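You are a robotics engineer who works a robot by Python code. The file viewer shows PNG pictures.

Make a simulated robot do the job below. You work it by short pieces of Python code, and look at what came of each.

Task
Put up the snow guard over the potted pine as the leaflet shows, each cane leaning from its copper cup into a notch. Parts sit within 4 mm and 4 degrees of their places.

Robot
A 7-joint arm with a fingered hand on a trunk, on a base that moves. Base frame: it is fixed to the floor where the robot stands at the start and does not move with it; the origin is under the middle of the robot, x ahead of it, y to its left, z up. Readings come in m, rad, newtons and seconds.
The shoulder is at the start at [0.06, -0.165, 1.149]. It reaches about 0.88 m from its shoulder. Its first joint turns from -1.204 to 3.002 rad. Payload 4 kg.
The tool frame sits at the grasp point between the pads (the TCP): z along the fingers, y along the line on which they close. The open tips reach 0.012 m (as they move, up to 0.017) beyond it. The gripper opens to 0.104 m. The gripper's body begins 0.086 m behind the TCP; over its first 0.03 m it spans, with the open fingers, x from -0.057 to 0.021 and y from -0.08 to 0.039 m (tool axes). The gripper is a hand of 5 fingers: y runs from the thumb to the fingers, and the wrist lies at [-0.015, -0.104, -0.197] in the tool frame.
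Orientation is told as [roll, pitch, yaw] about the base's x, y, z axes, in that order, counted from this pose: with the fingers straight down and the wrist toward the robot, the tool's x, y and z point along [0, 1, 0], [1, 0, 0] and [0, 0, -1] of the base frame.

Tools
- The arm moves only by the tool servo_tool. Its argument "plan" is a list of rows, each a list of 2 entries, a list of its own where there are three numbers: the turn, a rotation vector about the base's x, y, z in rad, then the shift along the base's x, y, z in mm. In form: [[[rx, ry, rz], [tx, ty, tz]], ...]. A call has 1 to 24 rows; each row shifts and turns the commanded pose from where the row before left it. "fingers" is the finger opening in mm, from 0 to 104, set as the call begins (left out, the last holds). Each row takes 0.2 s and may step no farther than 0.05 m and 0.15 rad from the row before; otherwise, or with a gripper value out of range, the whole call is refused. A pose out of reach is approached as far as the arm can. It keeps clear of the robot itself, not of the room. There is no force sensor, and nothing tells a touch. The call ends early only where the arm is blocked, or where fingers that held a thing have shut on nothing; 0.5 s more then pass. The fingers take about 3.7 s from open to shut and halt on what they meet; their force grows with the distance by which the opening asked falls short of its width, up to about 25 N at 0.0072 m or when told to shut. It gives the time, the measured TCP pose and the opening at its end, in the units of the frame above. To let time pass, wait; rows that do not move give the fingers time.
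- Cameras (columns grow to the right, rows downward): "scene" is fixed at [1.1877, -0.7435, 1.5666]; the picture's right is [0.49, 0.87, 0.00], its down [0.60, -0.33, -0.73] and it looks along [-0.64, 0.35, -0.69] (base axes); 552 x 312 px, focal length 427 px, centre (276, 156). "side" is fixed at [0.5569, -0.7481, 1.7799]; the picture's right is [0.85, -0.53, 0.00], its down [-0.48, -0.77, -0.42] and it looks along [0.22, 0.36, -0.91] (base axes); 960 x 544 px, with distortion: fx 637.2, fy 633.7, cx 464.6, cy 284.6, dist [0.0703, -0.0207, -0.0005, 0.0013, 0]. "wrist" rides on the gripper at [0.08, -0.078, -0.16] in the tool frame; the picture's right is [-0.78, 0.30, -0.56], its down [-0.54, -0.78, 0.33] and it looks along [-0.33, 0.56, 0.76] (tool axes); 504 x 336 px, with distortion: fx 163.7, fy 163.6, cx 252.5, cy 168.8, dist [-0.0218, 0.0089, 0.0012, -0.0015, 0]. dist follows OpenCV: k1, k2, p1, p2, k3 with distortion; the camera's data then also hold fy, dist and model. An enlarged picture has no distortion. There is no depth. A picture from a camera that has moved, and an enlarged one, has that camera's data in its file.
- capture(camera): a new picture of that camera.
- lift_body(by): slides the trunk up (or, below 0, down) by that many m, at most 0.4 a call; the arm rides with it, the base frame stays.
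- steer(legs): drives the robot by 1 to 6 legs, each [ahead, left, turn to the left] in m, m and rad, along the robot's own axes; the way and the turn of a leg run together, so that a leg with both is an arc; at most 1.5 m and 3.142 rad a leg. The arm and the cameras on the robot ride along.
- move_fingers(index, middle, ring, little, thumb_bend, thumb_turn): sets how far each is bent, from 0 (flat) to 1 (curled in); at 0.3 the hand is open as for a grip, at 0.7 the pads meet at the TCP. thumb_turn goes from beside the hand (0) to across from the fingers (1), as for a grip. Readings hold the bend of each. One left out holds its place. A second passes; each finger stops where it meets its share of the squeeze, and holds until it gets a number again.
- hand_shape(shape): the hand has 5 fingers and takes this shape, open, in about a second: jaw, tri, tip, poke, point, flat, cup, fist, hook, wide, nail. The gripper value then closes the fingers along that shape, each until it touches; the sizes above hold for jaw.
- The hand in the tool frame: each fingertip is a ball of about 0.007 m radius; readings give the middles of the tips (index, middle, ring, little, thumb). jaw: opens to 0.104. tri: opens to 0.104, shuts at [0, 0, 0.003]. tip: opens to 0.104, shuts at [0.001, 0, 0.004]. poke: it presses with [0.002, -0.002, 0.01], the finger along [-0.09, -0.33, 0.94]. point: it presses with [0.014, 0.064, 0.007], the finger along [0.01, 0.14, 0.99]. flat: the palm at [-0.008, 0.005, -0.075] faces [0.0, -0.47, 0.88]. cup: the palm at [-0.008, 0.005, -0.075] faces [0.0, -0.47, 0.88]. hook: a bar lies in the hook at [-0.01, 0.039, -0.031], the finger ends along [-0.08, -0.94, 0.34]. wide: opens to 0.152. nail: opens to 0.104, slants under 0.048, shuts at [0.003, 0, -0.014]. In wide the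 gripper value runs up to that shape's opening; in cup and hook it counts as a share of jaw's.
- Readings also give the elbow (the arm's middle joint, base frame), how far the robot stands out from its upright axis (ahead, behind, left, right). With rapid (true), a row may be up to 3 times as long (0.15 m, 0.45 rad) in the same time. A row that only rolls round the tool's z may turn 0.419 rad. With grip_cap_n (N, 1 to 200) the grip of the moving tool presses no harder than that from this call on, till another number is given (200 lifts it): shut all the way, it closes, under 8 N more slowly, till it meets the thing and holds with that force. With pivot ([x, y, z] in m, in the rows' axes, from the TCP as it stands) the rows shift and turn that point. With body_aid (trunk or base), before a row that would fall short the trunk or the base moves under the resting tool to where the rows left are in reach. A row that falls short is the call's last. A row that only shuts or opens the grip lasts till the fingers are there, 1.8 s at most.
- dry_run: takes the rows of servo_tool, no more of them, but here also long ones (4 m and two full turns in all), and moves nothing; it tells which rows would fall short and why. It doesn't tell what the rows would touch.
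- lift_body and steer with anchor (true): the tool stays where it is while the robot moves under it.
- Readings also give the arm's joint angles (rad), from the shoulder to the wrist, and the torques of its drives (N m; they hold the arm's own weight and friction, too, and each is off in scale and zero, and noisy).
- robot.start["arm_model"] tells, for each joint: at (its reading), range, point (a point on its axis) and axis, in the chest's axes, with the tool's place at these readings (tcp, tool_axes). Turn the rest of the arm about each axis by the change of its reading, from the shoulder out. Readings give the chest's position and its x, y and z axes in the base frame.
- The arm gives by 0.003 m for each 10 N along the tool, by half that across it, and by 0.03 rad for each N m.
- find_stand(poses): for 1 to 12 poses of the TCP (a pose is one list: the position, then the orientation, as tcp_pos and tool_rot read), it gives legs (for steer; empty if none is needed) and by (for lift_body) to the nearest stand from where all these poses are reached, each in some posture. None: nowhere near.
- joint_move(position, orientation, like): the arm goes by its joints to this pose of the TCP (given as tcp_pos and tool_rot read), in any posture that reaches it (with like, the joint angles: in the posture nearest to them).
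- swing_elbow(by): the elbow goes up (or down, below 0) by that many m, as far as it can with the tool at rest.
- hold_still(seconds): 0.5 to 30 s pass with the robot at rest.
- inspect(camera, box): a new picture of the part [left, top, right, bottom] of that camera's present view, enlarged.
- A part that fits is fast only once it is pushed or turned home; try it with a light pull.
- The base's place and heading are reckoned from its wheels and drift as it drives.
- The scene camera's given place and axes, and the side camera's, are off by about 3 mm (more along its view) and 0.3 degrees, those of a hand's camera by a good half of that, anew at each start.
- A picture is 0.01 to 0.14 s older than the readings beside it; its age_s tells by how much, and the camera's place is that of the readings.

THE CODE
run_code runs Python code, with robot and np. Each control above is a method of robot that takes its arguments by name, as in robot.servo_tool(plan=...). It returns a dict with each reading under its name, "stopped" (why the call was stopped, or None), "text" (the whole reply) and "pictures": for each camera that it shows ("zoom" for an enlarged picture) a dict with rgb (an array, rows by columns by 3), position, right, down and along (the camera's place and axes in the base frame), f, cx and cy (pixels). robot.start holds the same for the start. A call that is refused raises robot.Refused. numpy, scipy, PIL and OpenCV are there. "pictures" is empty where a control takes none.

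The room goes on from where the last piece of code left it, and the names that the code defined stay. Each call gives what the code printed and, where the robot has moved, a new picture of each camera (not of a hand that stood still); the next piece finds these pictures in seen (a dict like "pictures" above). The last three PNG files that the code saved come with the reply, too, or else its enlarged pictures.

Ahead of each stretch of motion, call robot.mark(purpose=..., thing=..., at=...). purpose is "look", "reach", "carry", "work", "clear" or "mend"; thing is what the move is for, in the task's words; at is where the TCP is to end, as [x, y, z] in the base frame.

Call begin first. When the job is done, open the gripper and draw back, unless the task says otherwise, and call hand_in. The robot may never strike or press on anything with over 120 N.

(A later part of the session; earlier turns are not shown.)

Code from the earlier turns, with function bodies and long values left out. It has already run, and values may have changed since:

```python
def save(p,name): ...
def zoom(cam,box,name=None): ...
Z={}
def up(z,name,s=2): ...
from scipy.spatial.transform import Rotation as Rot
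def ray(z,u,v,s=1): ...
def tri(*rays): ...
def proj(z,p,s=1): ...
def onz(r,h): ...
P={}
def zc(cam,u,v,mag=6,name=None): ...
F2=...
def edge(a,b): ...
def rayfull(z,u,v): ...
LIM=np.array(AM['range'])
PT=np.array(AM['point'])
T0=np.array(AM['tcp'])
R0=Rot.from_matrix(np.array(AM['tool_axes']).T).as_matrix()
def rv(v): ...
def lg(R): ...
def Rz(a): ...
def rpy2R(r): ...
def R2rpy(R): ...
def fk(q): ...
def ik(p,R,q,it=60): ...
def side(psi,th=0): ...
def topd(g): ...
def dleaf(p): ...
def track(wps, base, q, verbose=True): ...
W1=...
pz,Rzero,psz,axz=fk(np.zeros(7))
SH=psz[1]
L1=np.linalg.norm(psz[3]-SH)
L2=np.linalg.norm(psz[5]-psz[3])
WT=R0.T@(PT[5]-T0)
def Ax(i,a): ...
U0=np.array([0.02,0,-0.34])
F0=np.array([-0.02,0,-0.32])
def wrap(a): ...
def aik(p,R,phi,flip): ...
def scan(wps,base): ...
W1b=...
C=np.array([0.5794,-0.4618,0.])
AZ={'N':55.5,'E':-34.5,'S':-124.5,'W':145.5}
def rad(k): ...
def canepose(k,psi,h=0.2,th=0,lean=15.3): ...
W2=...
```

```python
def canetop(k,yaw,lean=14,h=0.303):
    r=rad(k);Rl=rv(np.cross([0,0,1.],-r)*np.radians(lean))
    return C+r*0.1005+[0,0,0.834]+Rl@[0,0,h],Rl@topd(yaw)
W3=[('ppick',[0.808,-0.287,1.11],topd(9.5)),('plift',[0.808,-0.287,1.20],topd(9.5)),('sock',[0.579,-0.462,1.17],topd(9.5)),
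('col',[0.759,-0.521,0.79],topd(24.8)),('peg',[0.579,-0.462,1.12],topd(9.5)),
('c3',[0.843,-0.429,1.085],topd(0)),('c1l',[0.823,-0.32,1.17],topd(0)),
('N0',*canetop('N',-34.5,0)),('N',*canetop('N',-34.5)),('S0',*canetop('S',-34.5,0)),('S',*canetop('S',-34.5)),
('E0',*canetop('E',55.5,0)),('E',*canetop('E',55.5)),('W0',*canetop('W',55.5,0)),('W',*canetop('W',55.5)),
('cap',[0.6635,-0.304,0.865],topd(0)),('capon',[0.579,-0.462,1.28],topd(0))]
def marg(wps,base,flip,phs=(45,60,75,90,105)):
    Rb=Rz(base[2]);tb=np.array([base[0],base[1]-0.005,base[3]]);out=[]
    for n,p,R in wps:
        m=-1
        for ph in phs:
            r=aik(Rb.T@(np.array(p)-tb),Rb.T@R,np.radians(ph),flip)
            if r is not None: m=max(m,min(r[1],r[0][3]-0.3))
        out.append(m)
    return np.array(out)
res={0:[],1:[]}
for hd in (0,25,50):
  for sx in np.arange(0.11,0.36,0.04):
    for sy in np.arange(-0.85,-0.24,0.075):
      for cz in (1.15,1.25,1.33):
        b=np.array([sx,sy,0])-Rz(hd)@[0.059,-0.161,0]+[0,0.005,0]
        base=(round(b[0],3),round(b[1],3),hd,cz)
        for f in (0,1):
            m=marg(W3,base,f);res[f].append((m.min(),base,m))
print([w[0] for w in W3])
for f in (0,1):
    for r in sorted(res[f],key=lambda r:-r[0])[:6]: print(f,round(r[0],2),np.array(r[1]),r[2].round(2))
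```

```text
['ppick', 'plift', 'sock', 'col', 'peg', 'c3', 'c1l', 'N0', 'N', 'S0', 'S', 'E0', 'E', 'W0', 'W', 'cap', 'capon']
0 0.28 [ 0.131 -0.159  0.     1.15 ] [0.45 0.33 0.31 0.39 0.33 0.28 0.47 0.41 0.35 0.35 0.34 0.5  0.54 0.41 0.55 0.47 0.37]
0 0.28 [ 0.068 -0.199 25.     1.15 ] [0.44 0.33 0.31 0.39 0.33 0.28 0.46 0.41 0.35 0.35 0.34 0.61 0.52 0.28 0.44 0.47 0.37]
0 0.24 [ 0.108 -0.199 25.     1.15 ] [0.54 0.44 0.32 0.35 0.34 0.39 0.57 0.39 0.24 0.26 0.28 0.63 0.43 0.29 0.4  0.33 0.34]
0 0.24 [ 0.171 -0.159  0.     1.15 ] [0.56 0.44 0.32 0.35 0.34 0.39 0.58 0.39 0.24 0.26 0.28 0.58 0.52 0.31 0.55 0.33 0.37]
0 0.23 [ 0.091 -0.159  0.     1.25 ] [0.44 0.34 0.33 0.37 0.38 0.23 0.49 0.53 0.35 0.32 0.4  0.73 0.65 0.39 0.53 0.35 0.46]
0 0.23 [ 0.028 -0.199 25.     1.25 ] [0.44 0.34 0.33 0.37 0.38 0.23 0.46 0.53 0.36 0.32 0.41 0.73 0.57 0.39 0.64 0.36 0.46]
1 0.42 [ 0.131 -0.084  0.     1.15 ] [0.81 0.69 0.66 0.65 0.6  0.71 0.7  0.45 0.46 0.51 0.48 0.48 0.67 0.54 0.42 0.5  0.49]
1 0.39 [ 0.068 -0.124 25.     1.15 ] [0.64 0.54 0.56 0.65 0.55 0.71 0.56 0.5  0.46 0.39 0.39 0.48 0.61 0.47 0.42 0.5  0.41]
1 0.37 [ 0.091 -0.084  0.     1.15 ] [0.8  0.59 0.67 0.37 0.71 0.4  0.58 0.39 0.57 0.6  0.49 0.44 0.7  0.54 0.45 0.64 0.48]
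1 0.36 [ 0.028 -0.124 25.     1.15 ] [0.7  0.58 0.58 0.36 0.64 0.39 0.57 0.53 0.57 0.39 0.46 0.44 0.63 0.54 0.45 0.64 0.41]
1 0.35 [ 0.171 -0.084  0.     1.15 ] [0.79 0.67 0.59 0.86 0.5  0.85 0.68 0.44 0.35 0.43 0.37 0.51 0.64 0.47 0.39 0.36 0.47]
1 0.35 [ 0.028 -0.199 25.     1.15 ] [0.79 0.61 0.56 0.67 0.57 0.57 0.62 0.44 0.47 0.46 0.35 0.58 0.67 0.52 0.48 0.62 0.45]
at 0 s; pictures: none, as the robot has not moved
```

```python
def marg0(wps,base,phs=(45,60,75,90,105)):
    Rb=Rz(base[2]);tb=np.array([base[0],base[1]-0.005,base[3]]);out=[]
    for n,p,R in wps:
        m=-1
        for ph in phs:
            r=aik(Rb.T@(np.array(p)-tb),Rb.T@R,np.radians(ph),0)
            if r is not None and r[0][6]<0 and r[0][4]<0: m=max(m,min(r[1],r[0][3]-0.3))
        out.append(m)
    return np.array(out)
rr=[(lambda m:(m.min(),r[1],m))(marg0(W3,r[1])) for r in res[0] if r[0]>0]
for r in sorted(rr,key=lambda r:-r[0])[:5]: print(round(r[0],2),np.array(r[1]),r[2].round(2))
scan(W3,(0.12,-0.12,0,1.18))
```

```text
0.06 [ 0.068 -0.574 25.     1.33 ] [0.29 0.25 0.39 0.51 0.38 0.63 0.28 0.25 0.33 0.16 0.06 0.1  0.4  0.29 0.45 0.51 0.41]
0.06 [ 0.029 -0.637 50.     1.33 ] [0.29 0.25 0.39 0.51 0.38 0.63 0.29 0.24 0.33 0.16 0.06 0.1  0.4  0.29 0.45 0.51 0.41]
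0.04 [ 0.131 -0.534  0.     1.33 ] [0.06 0.04 0.39 0.51 0.38 0.42 0.08 0.25 0.33 0.16 0.06 0.1  0.4  0.29 0.45 0.17 0.41]
0.04 [ 0.108 -0.574 25.     1.33 ] [0.6  0.58 0.28 0.27 0.27 0.69 0.6  0.2  0.26 0.12 0.04 0.25 0.28 0.18 0.35 0.47 0.34]
0.03 [ 0.171 -0.534  0.     1.33 ] [0.17 0.16 0.28 0.27 0.27 0.51 0.2  0.2  0.26 0.11 0.03 0.25 0.28 0.18 0.35 0.19 0.34]
base (0.12, -0.12, 0, 1.18)  phi: [-15, 0, 15, 30, 45, 60, 75, 90, 105, 120, 135]
ppick  |  x x x 0 1 2 3 3 3 3 0 |  1 1 1 2 3 5 6 8 6 3 0 (array([ 1.4,  0.6, -0.9,  1.3,  1. , -1.5,  0.4]), array([ 0.47, -0.47,  1.16]))
plift  |  x x x 0 1 1 2 2 2 1 0 |  0 0 1 1 3 4 5 7 6 3 0 (array([ 1.7,  0.5, -1. ,  1.2,  1.1, -1.6,  0.3]), array([ 0.48, -0.45,  1.22]))
sock   |  x x x x 1 1 1 1 0 x 0 |  x x x x 1 3 5 5 5 3 0 (array([ 1.2,  1.4, -0.5,  1.9,  1.5, -1.6,  0.3]), array([ 0.26, -0.62,  1.17]))
col    |  0 2 4 6 5 5 5 5 6 4 1 |  5 6 7 8 9 9 9 9 7 3 x (array([ 0.8,  0.8, -0.6,  1. ,  1.4, -1. , -0.7]), array([ 0.36, -0.53,  1.02]))
peg    |  x x x x 1 1 1 1 1 0 x |  x x x x 2 4 5 5 5 3 1 (array([ 0.7,  1.3, -0.1,  2. ,  1.4, -1.6,  0.3]), array([ 0.25, -0.62,  1.13]))
c3     |  x x x x 0 0 1 1 1 1 0 |  3 3 3 4 5 6 7 9 5 2 0 (array([ 1.5,  0.7, -1. ,  1.1,  1.1, -1.4,  0.2]), array([ 0.45, -0.5 ,  1.16]))
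c1l    |  x x x 0 2 3 3 3 4 3 0 |  1 1 1 2 3 4 5 7 6 3 0 (array([ 1.6,  0.6, -1. ,  1.2,  1. , -1.6,  0.4]), array([ 0.47, -0.46,  1.2 ]))
N0     |  x x x x x x 0 2 4 2 0 |  x x x x x x 0 2 4 2 0 (array([ 1.3,  0.9, -0.7,  2. ,  0.9, -2.1,  1.2]), array([ 0.4 , -0.54,  1.14]))
N      |  x x x x 0 2 3 3 3 3 1 |  x x x x 0 2 3 3 3 3 1 (array([ 0.9,  1.2, -0.3,  2.1,  1.1, -1.8,  1.2]), array([ 0.28, -0.61,  1.13]))
S0     |  x x x x x 1 3 4 4 2 0 |  x x x x x 1 3 4 4 2 0 (array([ 0.2,  1.4,  0.5,  2.1,  1.2, -1.9,  0.9]), array([ 0.21, -0.62,  1.14]))
S      |  x x x x x x 0 2 4 3 1 |  x x x x x x 0 2 4 3 1 (array([ 1.1,  1.1, -0.5,  2.1,  0.9, -2.2,  0.9]), array([ 0.32, -0.59,  1.13]))
E0     |  x x x 0 1 3 4 5 4 3 2 |  x x x 0 1 3 4 5 3 1 x (array([ 1.5,  1.1, -0.9,  1.2,  1.8, -1.7, -0.8]), array([ 0.34, -0.59,  1.18]))
E      |  x x x 0 2 4 5 6 5 3 1 |  x x x 0 2 4 6 7 5 2 x (array([ 0.9,  1.3, -0.3,  1.8,  1.7, -1.5, -0.7]), array([ 0.26, -0.61,  1.14]))
W0     |  x x x x 0 1 2 4 4 3 1 |  x x x x 1 4 4 4 3 1 x (array([ 0.5,  1.4,  0.1,  2. ,  2. , -1.6, -0.3]), array([ 0.22, -0.62,  1.14]))
W      |  x x x x 0 2 4 5 6 4 2 |  x x x x 0 2 4 4 2 0 x (array([ 1.1,  1.3, -0.5,  1.6,  2. , -1.7, -0.4]), array([ 0.28, -0.61,  1.14]))
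cap    |  x x x 0 1 3 3 4 4 1 0 |  2 3 3 4 5 5 5 5 5 1 0 (array([ 0.6,  0.8, -0.7,  2. ,  0.6, -1.4,  0.8]), array([ 0.33, -0.53,  0.99]))
capon  |  x x x x 0 2 3 2 1 0 x |  x x x x 0 2 4 5 3 1 x (array([ 2.1,  1.2, -1.2,  1.7,  1.6, -1.8,  0.5]), array([ 0.29, -0.6 ,  1.25]))
at 0 s; pictures: none, as the robot has not moved
```

```python
robot.mark(purpose='reach',thing='post',at=[0.808,-0.287,1.11])
LOG=[]
def show(r,full=False):
    global last
    last=r;LOG.append({k:v for k,v in r.items() if k!='pictures'})
    print('stopped',r['stopped'],'t',r['time'],'tcp',r['tcp_pos'],'rot',r['tool_rot'],'w',r['grip_width'])
    print('  q',r['joint angles'],'tau',r['joint torques'],'elb',r['elbow'])
    if full: print('  tips',r['fingertips'],'bend',r['bend'],'base',r['robot x, y, heading'],'chest',r['chest position'],r['chest axes'])
show(robot.steer(legs=[[0.12,-0.10,0]]),1)
show(robot.hand_shape(shape='tri'),1)
```

```text
stopped None t 1.9 tcp [0.5229, -0.4322, 1.1992] rot [0.004, 0.003, -0.001] w 0.1037
  q [0.311, 1.904, 0.312, 2.011, -1.3, 1.407, -2.62] tau [4.11, 13.95, 5.23, -3.23, -0.28, -0.54, 0.07] elb [0.1622, -0.5845, 1.2664]
  tips [[0.006, 0.058, 0.003], [-0.0105, 0.0595, 0.0043], [-0.0276, 0.0587, 0.0002], [-0.0435, 0.0566, -0.0189], [0.0002, -0.0596, 0.002]] bend [0.3, 0.3, 0.3, 0.3, 0.3, 0.97] base [0.1192, -0.098, -0.002] chest [0.1218, -0.103, 1.1487] [[1.0, -0.0017, -0.0013], [0.0017, 1.0, 0.0041], [0.0013, -0.0041, 1.0]]
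stopped None t 2.8 tcp [0.5229, -0.4317, 1.2005] rot [0.002, 0.002, -0.001] w 0.102
  q [0.312, 1.904, 0.314, 2.011, -1.3, 1.407, -2.618] tau [4.18, 13.35, 4.9, -3.59, -0.36, -0.43, 0.03] elb [0.1607, -0.5832, 1.2648]
  tips [[0.0088, 0.058, 0.0031], [-0.0096, 0.0593, 0.0037], [-0.0264, -0.0073, -0.0532], [-0.0367, -0.0093, -0.0548], [0.0002, -0.0596, 0.002]] bend [0.31, 0.3, 0.93, 0.92, 0.3, 0.97] base [0.1196, -0.0983, -0.002] chest [0.1217, -0.1029, 1.1487] [[1.0, -0.0018, -0.0009], [0.0018, 1.0, 0.0037], [0.0009, -0.0037, 1.0]]
at 3 s; pictures: scene, wrist, side
```

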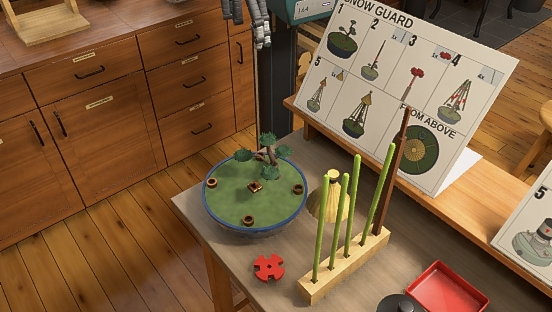

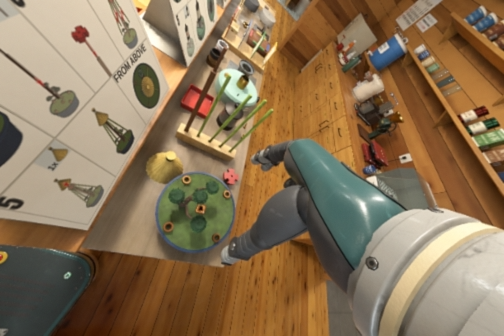

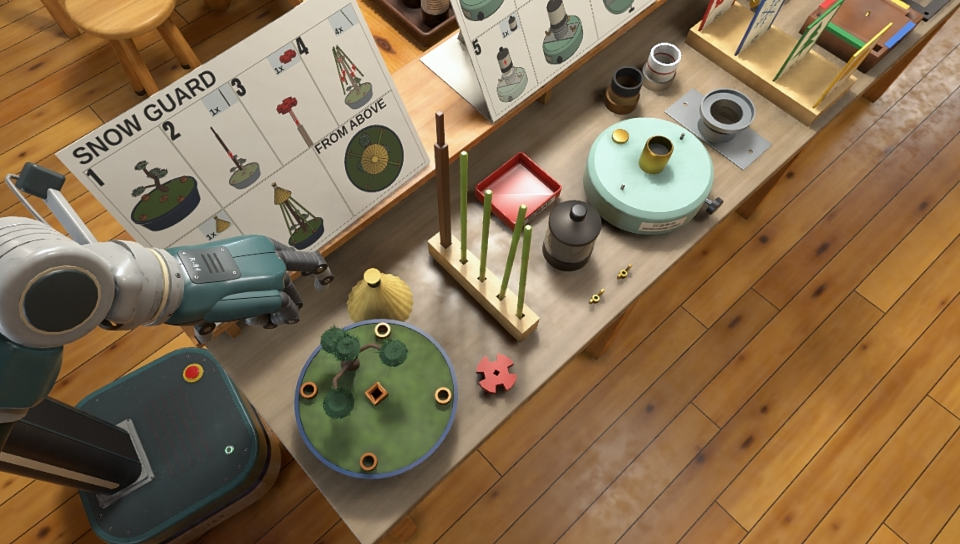

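```python
Z['w1_pot']=zc('wrist',196,212,4.2,'a.png')
Z['w1_rack']=zc('wrist',243,90,5,'b.png')
Z['w1_mid']=zc('wrist',203,158,5,'c.png')
POSE={}
for k in ('w1_pot','w1_rack','w1_mid'): POSE[k]=(np.array(last['tcp_pos']),rpy2R(last['tool_rot']))
print({k:v for k,v in Z['w1_pot'].items() if k!='rgb'})
```

```text
{'position': array([ 0.4458, -0.3516,  1.3612]), 'right': array([ 0.2967, -0.7785,  0.5532]), 'down': array([-0.7775, -0.5332, -0.3334]), 'along': array([ 0.5545, -0.3312, -0.7634]), 'f': 673.9, 'cx': 485.8, 'cy': -13.1, 'age_s': 0.027}
at 3 s; pictures: a.png, b.png, c.png
```

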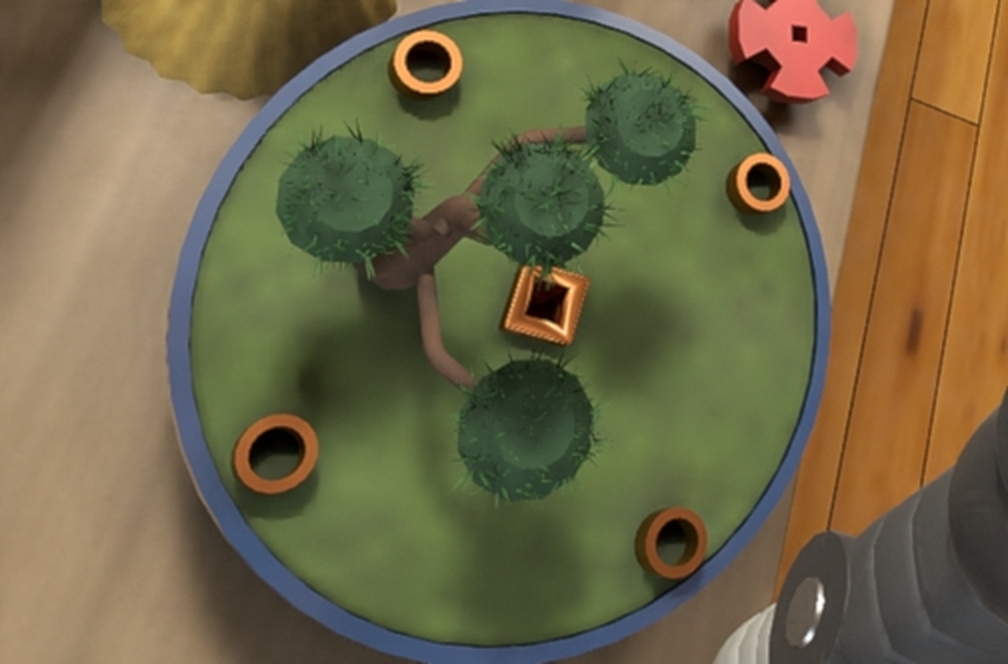

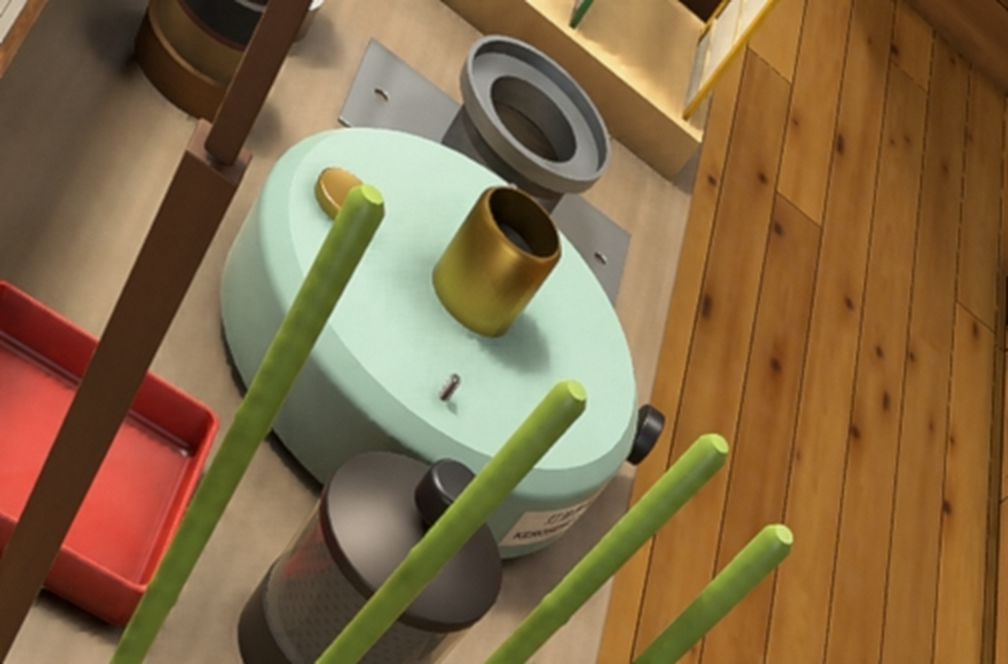

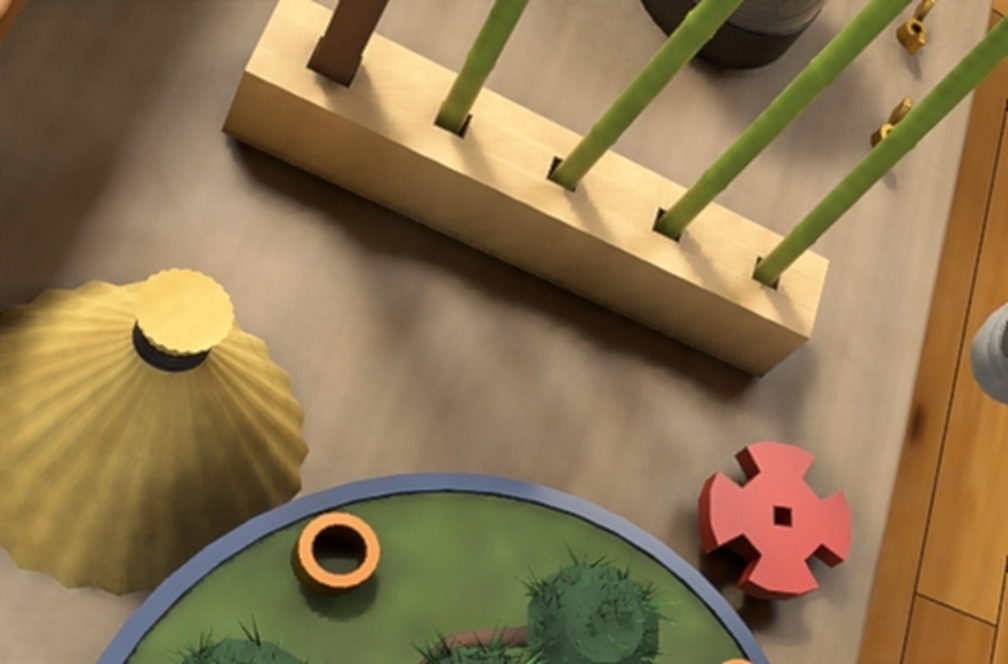

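```python
Z['s_ct']=zc('side',497,192,6,'a.png')
Z['s_cups']=zc('side',340,426,5.5,'b.png')
Z['c_ct']=zc('scene',360,160,6,'c.png')
```

```text
at 3 s; pictures: a.png, b.png, c.png
```

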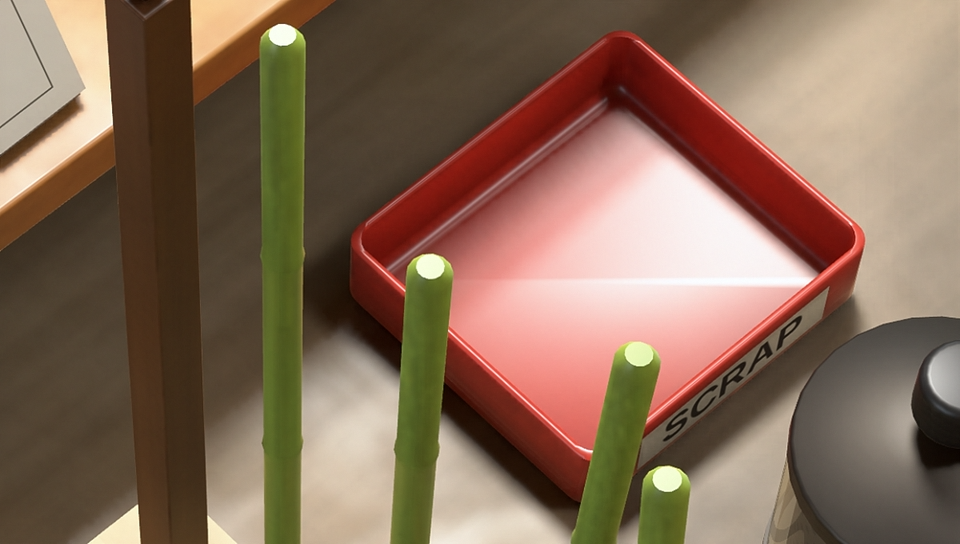

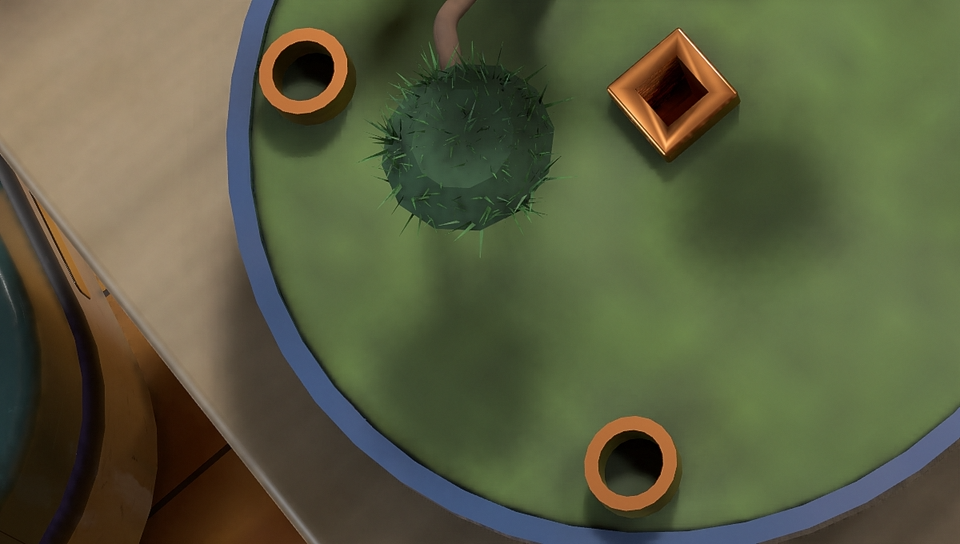

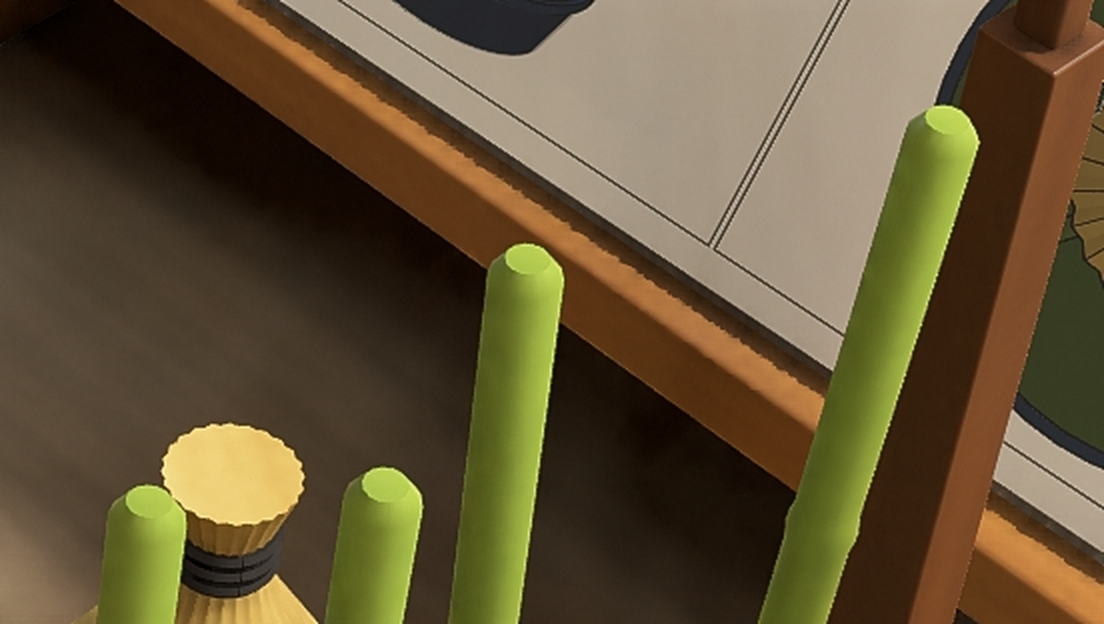

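```python
Z['c_cups']=zc('scene',238,172,6,'a.png')
Z['c_h1']=zc('scene',248,28,6,'b.png')
Z['s_h1']=zc('side',262,298,6,'c.png')
```

```text
at 3 s; pictures: a.png, b.png, c.png
```

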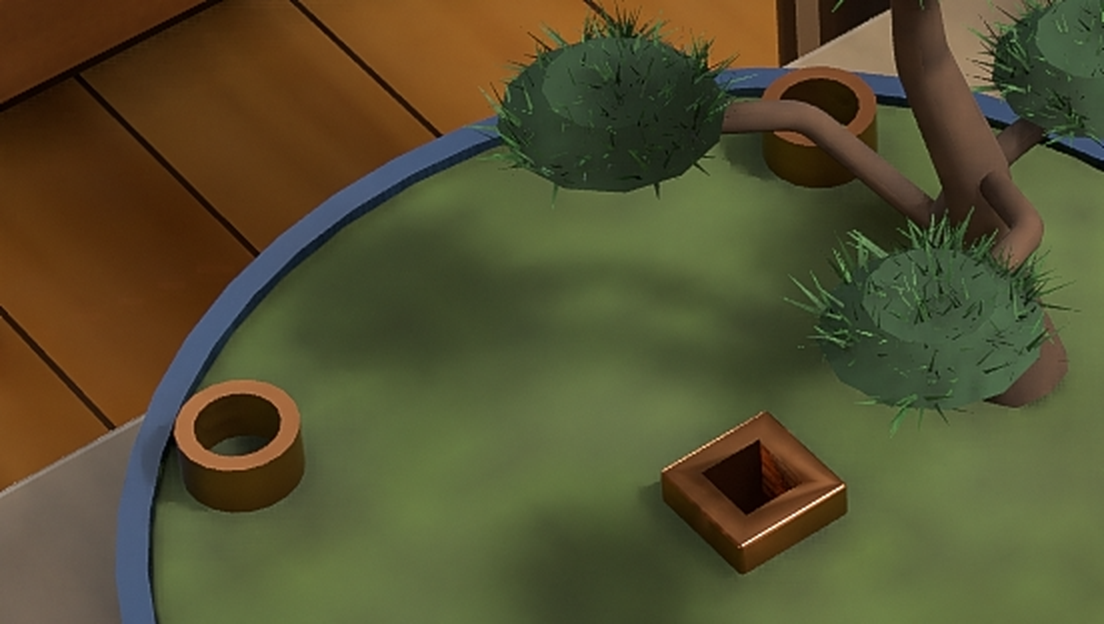

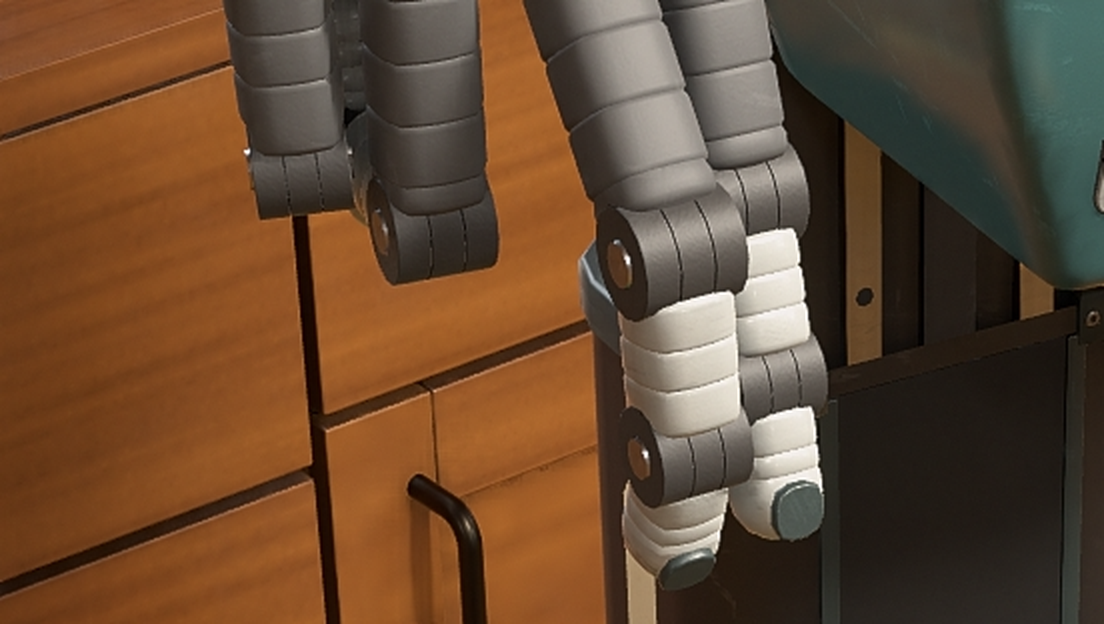

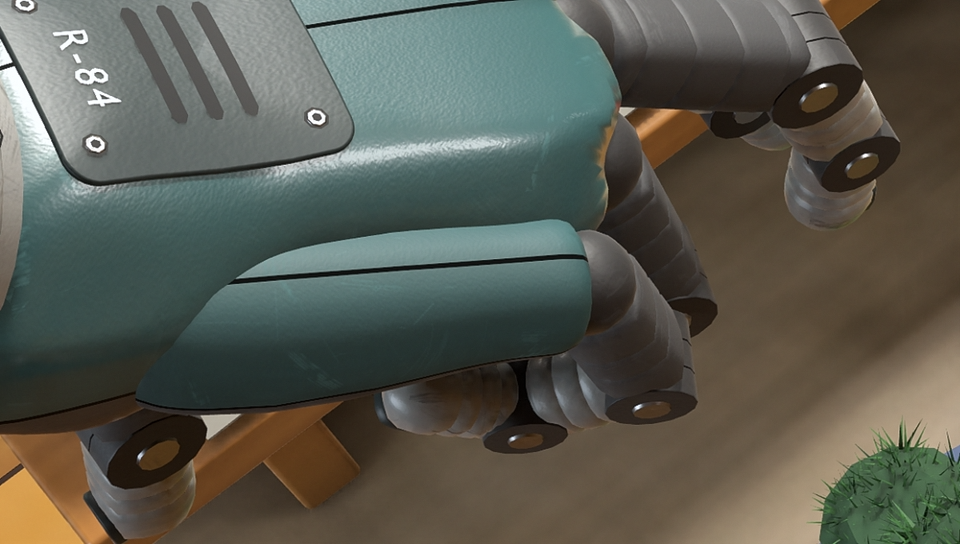

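```python
from scipy.optimize import least_squares
OBS=[]
def add(z,d):
    for k,uv in d.items(): OBS.append((k,z,uv[0],uv[1]))
for k in ['so_N','so_E','so_S','so_W','cupE','cupN','k1','k3','k5','k7','ptop','c1top','captop','ph_E','ph_S','c1h_E','c1h_S']:
    for a in F2[k]: OBS.append((k,)+a)
add('s_ct',{'c1top':(282.5,35),'c2top':(430,266),'c3top':(639,354.5),'c4top':(667.5,478.5)})
add('c_ct',{'c1top':(945,120),'c2top':(527,259),'c3top':(384,485),'c4top':(148,502),'captop':(232.5,474)})
add('s_cups',{'cupW':(303.5,71),'cupS':(630.5,463.5)})
add('c_cups',{'cupW':(820,104.5),'cupS':(237.5,425)})
add('s_col',{'collar':(484,262)});add('c_col',{'collar':(431,301)})
add('s_pbase',{'rackW':(284,240)})
add('w1_pot',{'cupN':(428,64),'cupE':(762.5,182.5),'cupS':(674,543.5),'cupW':(276.5,454.5),'collar':(799.5,34)})
add('w1_rack',{'c1top':(370,195),'c2top':(575,391),'c3top':(718,444),'c4top':(783.5,535)})
add('w1_mid',{'cupN':(339,550.5),'captop':(184.5,310),'collar':(782.5,516),'ph_S':(349,87),'c1h_S':(464,139),'rackW':(245,69)})
GRP={'w1_pot':'w1','w1_rack':'w1','w1_mid':'w1'}
def camR(z): return Rot.from_matrix(np.array([z['right'],z['down'],z['along']]).T).as_matrix()
def kind(z): return {544:'side',312:'scene',336:'wrist'}[z['rgb'].shape[0]]
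CAL=np.zeros(21)
def corr(z,x=None,pn=None):
    x=CAL if x is None else x
    k=kind(z)
    if '_R' not in z: z['_R']=camR(z)
    R=z['_R'];o=np.array(z['position'],float)
    if k=='wrist':
        o=o+R@x[12:15];R=R@rv(x[15:18])
        if pn is not None: o=o+pn[:3];R=rv(pn[3:])@R
    else:
        i=0 if k=='side' else 6
        o=o+R@x[i:i+3];R=R@rv(x[i+3:i+6])
        D=rv([0,0,x[20]]);b=np.array([0.12,-0.1,0]);o=D@(o-b)+b+[x[18],x[19],0];R=D@R
    return dict(position=o,right=R[:,0],down=R[:,1],along=R[:,2],f=z['f'],cx=z['cx'],cy=z['cy'],rgb=z['rgb'])
def sc(z): return 1 if kind(z)=='side' else 2
LEVEL=[['cupN','cupE','cupS','cupW'],['c1top','c2top','c3top','c4top'],['k1','k3','k5','k7','collar'],['so_N','so_E','so_S','so_W'],['ph_E','ph_S','c1h_E','c1h_S','rackW']]
def bundle():
    global CAL,PN
    names=sorted({o[0] for o in OBS});grps=sorted(set(GRP.values()))
    X0=np.array([tri(*[ray(Z[o[1]],o[2],o[3],sc(Z[o[1]])) for o in OBS if o[0]==n])[0] for n in names])
    sig=np.r_[[.002,.002,.004],[.0035]*3,[.002,.002,.004],[.0035]*3,[.0012,.0012,.002],[.002]*3,.003,.003,.004]
    ps=np.r_[[.0005]*3,[.001]*3]
    def f(x,v=False):
        c=x[:21];pn=x[21:21+6*len(grps)].reshape(-1,6);X=dict(zip(names,x[21+6*len(grps):].reshape(-1,3)))
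        cams={k:corr(Z[k],c,pn[grps.index(GRP[k])] if k in GRP else None) for k in {o[1] for o in OBS}}
        r=[c/sig,(pn/ps).ravel()]
        for n,k,u,w in OBS:
            e=proj(cams[k],X[n],sc(Z[k]))-[u,w];r.append(e/0.8)
            if v and np.abs(e).max()>1.6: print('  res',n,k,e.round(1))
        for L in LEVEL:
            zz=np.array([X[n][2] for n in L if n in X]);r.append((zz-zz.mean())/0.0002)
        return np.concatenate(r)
    s=least_squares(f,np.r_[CAL,np.zeros(6*len(grps)),X0.ravel()],x_scale=1e-3,loss='soft_l1',f_scale=2)
    f(s.x,True);CAL=s.x[:21];PN=dict(zip(grps,s.x[21:21+6*len(grps)].reshape(-1,6)))
    cov=np.linalg.inv(s.jac.T@s.jac);sd=np.sqrt(np.diag(cov))[21+6*len(grps):].reshape(-1,3)
    print('cost',s.cost,'cal',(CAL*1000).round(1));print({k:(v*1000).round(1) for k,v in PN.items()})
    for n,p,d in zip(names,s.x[21+6*len(grps):].reshape(-1,3),sd):
        P[n]=p
        if n[:2] in('cu','co','ca','pt') or n.endswith('top'): print(n,p,(d*1000).round(1))
    P['sock']=np.mean([P['so_'+k] for k in 'NESW'],0);print('sock',P['sock'])
bundle()
```

```text
Traceback (most recent call last):
  File "code22", line 60, in <module>
    bundle()
    ~~~~~~^^
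  File "code22", line 39, in bundle
    X0=np.array([tri(*[ray(Z[o[1]],o[2],o[3],sc(Z[o[1]])) for o in OBS if o[0]==n])[0] for n in names])
                                             ~~^^^^^^^^^
  File "code22", line 34, in sc
    def sc(z): return 1 if kind(z)=='side' else 2
                           ~~~~^^^
  File "code22", line 19, in kind
    def kind(z): return {544:'side',312:'scene',336:'wrist'}[z['rgb'].shape[0]]
                        ~~~~~~~~~~~~~~~~~~~~~~~~~~~~~~~~~~~~^^^^^^^^^^^^^^^^^^^
KeyError: 332
at 3 s; pictures: none, as the robot has not moved
```

```python
print({k:z['rgb'].shape for k,z in Z.items()})
def kind(z):
    w=z['rgb'].shape[1]; return 'side' if w>900 else ('scene' if w>530 else 'wrist')
bundle()
```

```text
{'s_pot': (544, 960, 3), 's_rack': (544, 960, 3), 's_above': (544, 960, 3), 'c_pot': (312, 552, 3), 'c_rack': (312, 552, 3), 'c_col': (312, 552, 3), 's_sock': (544, 960, 3), 'c_sock': (312, 552, 3), 's_col': (544, 960, 3), 's_ptop': (544, 960, 3), 's_pbase': (544, 960, 3), 'c_ptop': (312, 552, 3), 's_cap': (544, 960, 3), 'c_cap': (312, 552, 3), 'c_pbase': (312, 552, 3), 'w0': (332, 504, 3), 'w0b': (332, 504, 3), 's_hand': (544, 960, 3), 'w_hand': (332, 504, 3), 's_hand2': (544, 960, 3), 'w1_pot': (332, 504, 3), 'w1_rack': (332, 504, 3), 'w1_mid': (332, 504, 3), 's_ct': (544, 960, 3), 's_cups': (544, 960, 3), 'c_ct': (312, 552, 3), 'c_cups': (312, 552, 3), 'c_h1': (312, 552, 3), 's_h1': (544, 960, 3)}
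cost 22.07521547608563 cal [-0.9  2.   0.2  3.9  5.4  1.7  2.1 -1.6 -4.5  1.  -2.2 -0.1  0.2  0.   1.7 -2.2 -0.4 -0.9 -2.4  2.2  1.3]
{'w1': array([ 0.1, -0.1, -0.1, -0.2,  0.5, -0.1])}
c1top [ 0.8234 -0.3198  1.1043] [2.3 1.7 2. ]
c2top [ 0.8182 -0.3866  1.1043] [2.3 1.6 2. ]
c3top [ 0.8432 -0.4277  1.1043] [2.3 1.7 2. ]
c4top [ 0.8313 -0.4556  1.1044] [2.3 1.7 2. ]
captop [ 0.6656 -0.3051  0.8864] [1.9 1.7 3. ]
collar [ 0.7602 -0.5197  0.8043] [2.2 1.8 3.3]
cupE [ 0.664  -0.5178  0.8523] [2.  1.7 3.1]
cupN [ 0.6384 -0.3791  0.8523] [1.9 1.6 3.1]
cupS [ 0.525  -0.5433  0.8522] [1.8 1.7 3.1]
cupW [ 0.4995 -0.4045  0.8525] [1.8 1.6 3.1]
ptop [ 0.8087 -0.2869  1.1572] [2.2 1.7 1.9]
sock [ 0.5819 -0.4616  0.8485]
at 3 s; pictures: none, as the robot has not moved
```

```python
def chest():
    return np.array(last['chest position']),Rot.from_matrix(np.array(last['chest axes']).T).as_matrix()
def qfor(p,R,ph=85,flip=1):
    tb,Rb=chest();return aik(Rb.T@(np.array(p)-tb),Rb.T@R,np.radians(ph),flip)
tb,Rb=chest()
qa=np.array(last['joint angles'])
qb=qfor([0.808,-0.287,1.22],topd(9.5))[0];print(qb)
for s in np.linspace(0,1,13):
    p,R,ps,_=fk(qa+(qb-qa)*s);p=Rb@p+tb;R=Rb@R;ps=ps@Rb.T+tb
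    cam=p+R@[0.08,-0.078,-0.16]
    print(round(s,2),p.round(3),'cam',cam.round(2),'wr',ps[5].round(2),'el',ps[3].round(2),round(dleaf(p),2))
```

```text
[ 2.0195  0.5879 -1.5213  1.03    1.5566 -1.3989  0.2945]
0.0 [ 0.521 -0.427  1.201] cam [ 0.44 -0.35  1.36] wr [ 0.42 -0.44  1.4 ] el [ 0.16 -0.58  1.27] 0.29
0.08 [ 0.548 -0.383  1.236] cam [ 0.46 -0.4   1.41] wr [ 0.42 -0.49  1.39] el [ 0.16 -0.59  1.23] 0.27
0.17 [ 0.574 -0.368  1.304] cam [ 0.48 -0.47  1.44] wr [ 0.44 -0.53  1.36] el [ 0.17 -0.6   1.19] 0.3
0.25 [ 0.601 -0.394  1.378] cam [ 0.51 -0.56  1.43] wr [ 0.46 -0.56  1.34] el [ 0.2  -0.6   1.16] 0.36
0.33 [ 0.636 -0.453  1.43 ] cam [ 0.55 -0.62  1.39] wr [ 0.49 -0.58  1.31] el [ 0.22 -0.6   1.14] 0.45
0.42 [ 0.686 -0.519  1.444] cam [ 0.6  -0.64  1.32] wr [ 0.53 -0.57  1.3 ] el [ 0.26 -0.59  1.12] 0.52
0.5 [ 0.747 -0.565  1.419] cam [ 0.65 -0.62  1.26] wr [ 0.57 -0.56  1.29] el [ 0.3  -0.58  1.12] 0.56
0.58 [ 0.811 -0.573  1.368] cam [ 0.69 -0.56  1.22] wr [ 0.61 -0.53  1.29] el [ 0.33 -0.57  1.12] 0.55
0.67 [ 0.863 -0.541  1.311] cam [ 0.71 -0.48  1.21] wr [ 0.64 -0.5   1.3 ] el [ 0.37 -0.55  1.14] 0.51
0.75 [ 0.889 -0.481  1.26 ] cam [ 0.71 -0.4   1.23] wr [ 0.67 -0.45  1.32] el [ 0.4  -0.52  1.16] 0.44
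0.83 [ 0.885 -0.41   1.226] cam [ 0.71 -0.33  1.28] wr [ 0.69 -0.41  1.34] el [ 0.42 -0.5   1.2 ] 0.36
0.92 [ 0.856 -0.342  1.213] cam [ 0.72 -0.27  1.33] wr [ 0.71 -0.36  1.38] el [ 0.44 -0.47  1.23] 0.29
1.0 [ 0.808 -0.286  1.221] cam [ 0.72 -0.22  1.38] wr [ 0.71 -0.32  1.42] el [ 0.44 -0.44  1.28] 0.24
at 3 s; pictures: none, as the robot has not moved
```

```python
robot.mark(purpose='reach',thing='post',at=[0.8087,-0.287,1.11])
try:
    show(robot.joint_move(position=[0.8087,-0.287,1.205],orientation=[0,0,float(np.radians(9.5))],like=[float(v) for v in qb]),1)
except robot.Refused as e: print('refused',e)
```

```text
stopped None t 9.8 tcp [0.8092, -0.2869, 1.2038] rot [-0.001, -0.003, 0.161] w 0.102
  q [1.955, 0.614, -1.433, 1.105, 1.471, -1.417, 0.342] tau [18.43, 1.01, 5.21, -0.48, -0.29, 0.79, 0.04] elb [0.4486, -0.4438, 1.2574]
  tips [[0.0088, 0.058, 0.0031], [-0.0096, 0.0593, 0.0037], [-0.0252, -0.0079, -0.0549], [-0.036, -0.0084, -0.0622], [-0.0006, -0.0598, 0.0024]] bend [0.31, 0.3, 0.95, 0.96, 0.3, 0.97] base [0.1196, -0.0983, -0.002] chest [0.1245, -0.1027, 1.1491] [[1.0, -0.0018, -0.0031], [0.0018, 1.0, 0.0026], [0.0031, -0.0026, 1.0]]
at 10 s; pictures: scene, wrist, side
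```

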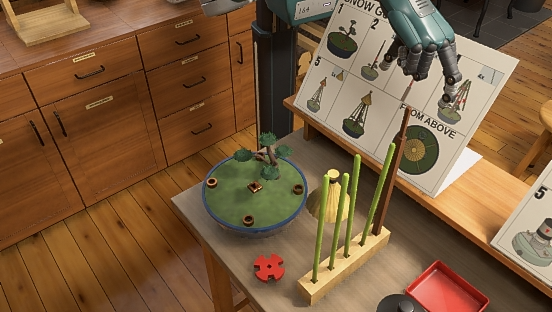

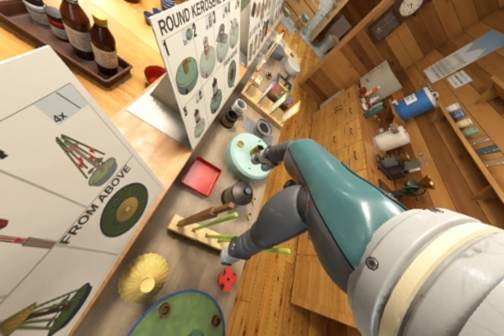

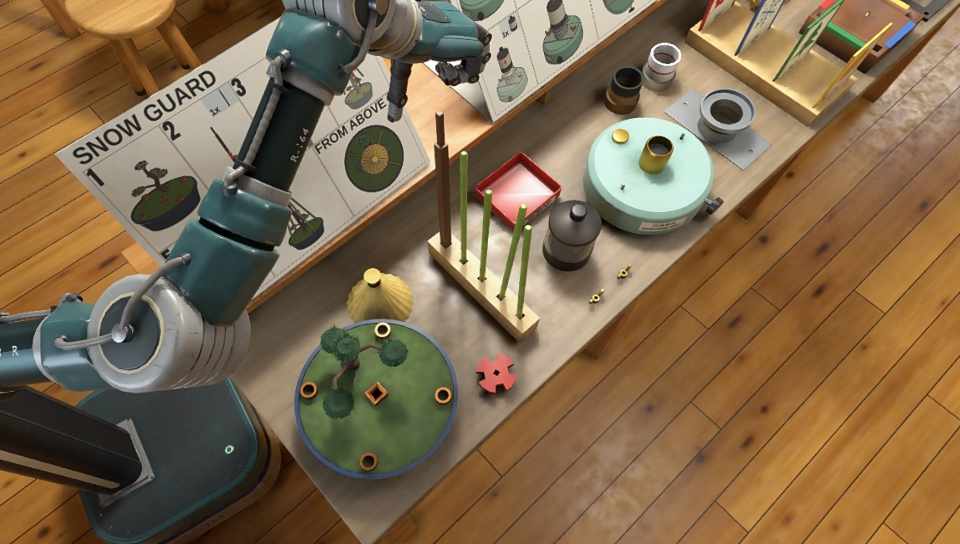

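```python
Z['w2_a']=zc('wrist',208,222,5,'a.png')
Z['w2_b']=zc('wrist',186,296,4.2,'b.png')
Z['w2_c']=zc('wrist',256,262,5,'c.png')
for k in ('w2_a','w2_b','w2_c'):
    print(k,{n:proj(corr(Z[k]),P[n],2).round(1) for n in ['ptop','c1top','c2top','c4top','rackW','captop','collar','cupN','cupE','ph_S']})
```

```text
w2_a {'ptop': array([723.2, 172.7]), 'c1top': array([767.9, 263.9]), 'c2top': array([1023.1,  498.5]), 'c4top': array([1291.7,  625.8]), 'rackW': array([ 99.3, 385.9]), 'captop': array([-103.5,  956.9]), 'collar': array([692. , 896.7]), 'cupN': array([  68.8, 1204.9]), 'cupE': array([ 582.8, 1319.2]), 'ph_S': array([228.4, 388.6])}
w2_b {'ptop': array([ 871.1, -414.6]), 'c1top': array([ 908.3, -338.8]), 'c2top': array([1120.4, -143.8]), 'c4top': array([1343.7,  -38. ]), 'rackW': array([ 352.4, -237.3]), 'captop': array([183.8, 237.3]), 'collar': array([845.2, 187.3]), 'cupN': array([327.1, 443.5]), 'cupE': array([754.4, 538.5]), 'ph_S': array([ 459.8, -235.1])}
w2_c {'ptop': array([ 249.3, -219.3]), 'c1top': array([ 293.6, -128.9]), 'c2top': array([546.6, 103.6]), 'c4top': array([812.9, 229.9]), 'rackW': array([-369.4,   -7.9]), 'captop': array([-570.5,  558.2]), 'collar': array([218.3, 498.5]), 'cupN': array([-399.6,  804.1]), 'cupE': array([110. , 917.5]), 'ph_S': array([-241.4,   -5.3])}
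at 10 s; pictures: a.png, b.png, c.png
```

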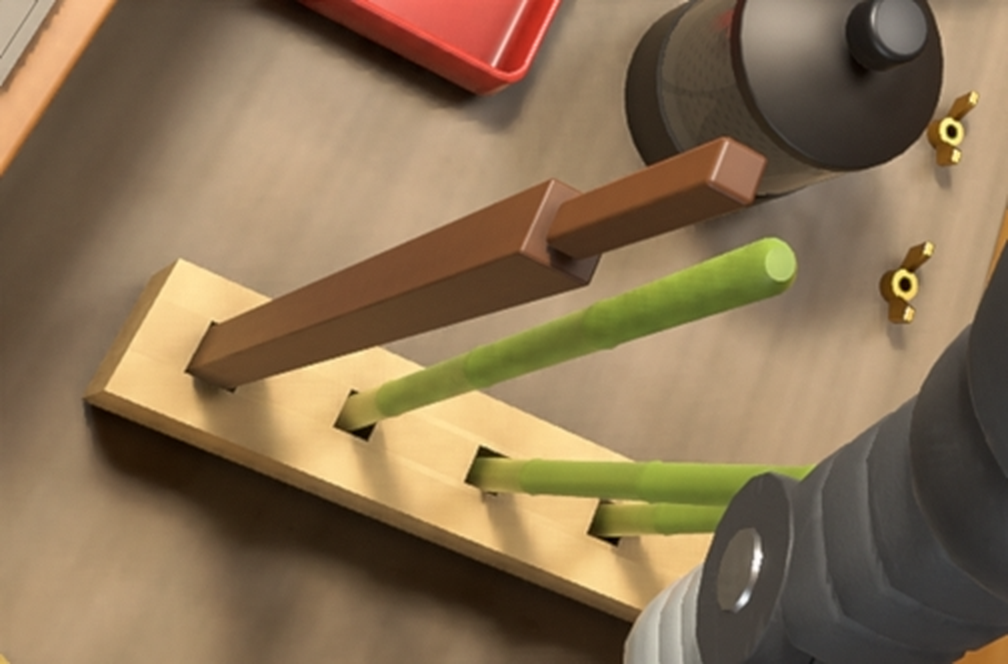

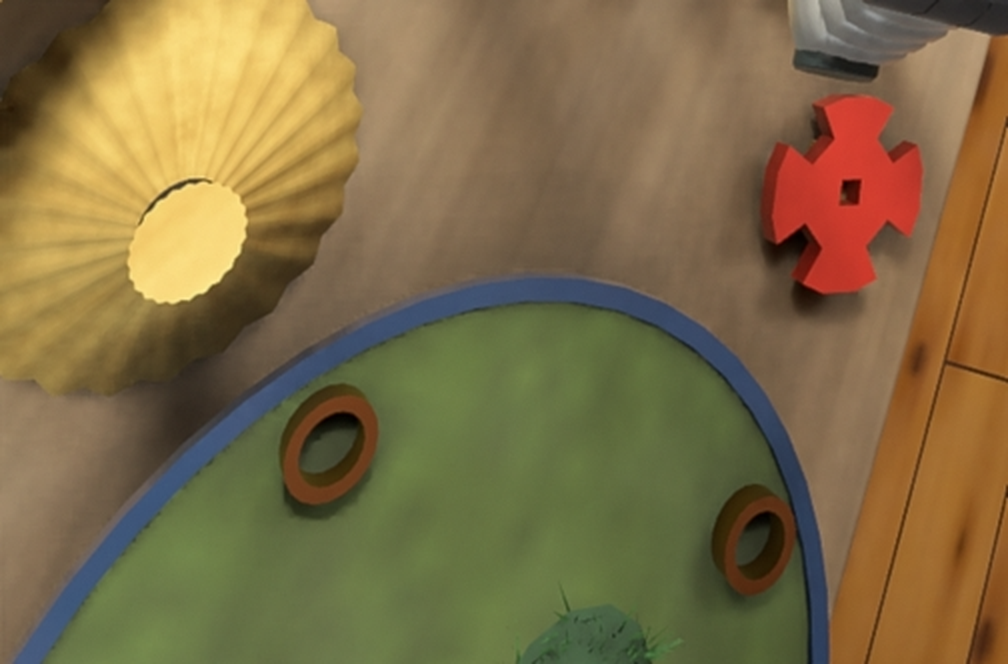

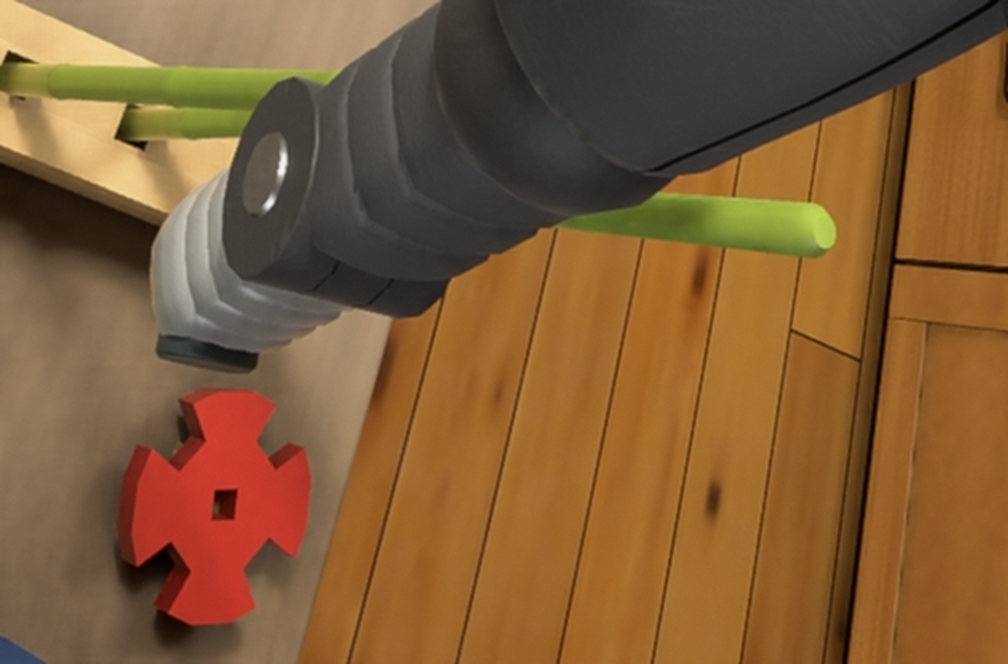

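```python
add('w2_a',{'ptop':(739,172),'c1top':(780,263),'rackW':(104,389),'ph_S':(235,392),'c1h_S':(367,442)})
add('w2_b',{'captop':(187.5,241),'collar':(850.5,192.5),'cupN':(331,448.5),'cupE':(760,545)})
add('w2_c',{'c4top':(824,233),'collar':(225,504.5)})
for k in ('w2_a','w2_b','w2_c'): GRP[k]='w2'
bundle()
def tr(*obs):
    return tri(*[ray(corr(Z[k],None,PN.get(GRP.get(k))),u,v,sc(Z[k])) for k,u,v in obs])
for k in ['sh_E','sh_S']: P[k]=tr(*F2[k])[0];print(k,tr(*F2[k]))
print(P['ph_E'],P['ph_S'])
```

```text
cost 32.87369664444523 cal [-0.6  1.6 -0.1  4.5  5.7  2.4  2.  -1.9 -5.2  1.1 -1.3  0.2  0.  -0.   2.1 -0.2  0.6  0.7 -1.5  2.2  0.2]
{'w1': array([ 0.1, -0.2,  0.5, -0.5,  0.6, -1. ]), 'w2': array([-0.1,  0.2, -0.6,  0.6, -0.6,  0.7])}
c1top [ 0.8249 -0.3205  1.1053] [1.7 1.4 1.7]
c2top [ 0.8195 -0.3872  1.1052] [1.7 1.4 1.7]
c3top [ 0.8445 -0.4284  1.1052] [1.7 1.5 1.7]
c4top [ 0.8325 -0.4563  1.1053] [1.7 1.5 1.7]
captop [ 0.6671 -0.3053  0.8873] [1.6 1.4 2.1]
collar [ 0.7614 -0.5201  0.8055] [1.8 1.7 2.3]
cupE [ 0.6652 -0.518   0.8533] [1.7 1.6 2.2]
cupN [ 0.6399 -0.3792  0.8532] [1.7 1.5 2.2]
cupS [ 0.5262 -0.5433  0.8532] [1.7 1.6 2.2]
cupW [ 0.501  -0.4044  0.8534] [1.7 1.5 2.2]
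ptop [ 0.8102 -0.2877  1.1582] [1.6 1.4 1.7]
sock [ 0.5832 -0.4616  0.8495]
sh_E (array([ 0.818 , -0.2931,  1.0964]), np.float64(0.23))
sh_S (array([ 0.8051, -0.2953,  1.0963]), np.float64(0.33))
[ 0.8196 -0.2945  0.8268] [ 0.8041 -0.2971  0.8268]
at 10 s; pictures: none, as the robot has not moved
```

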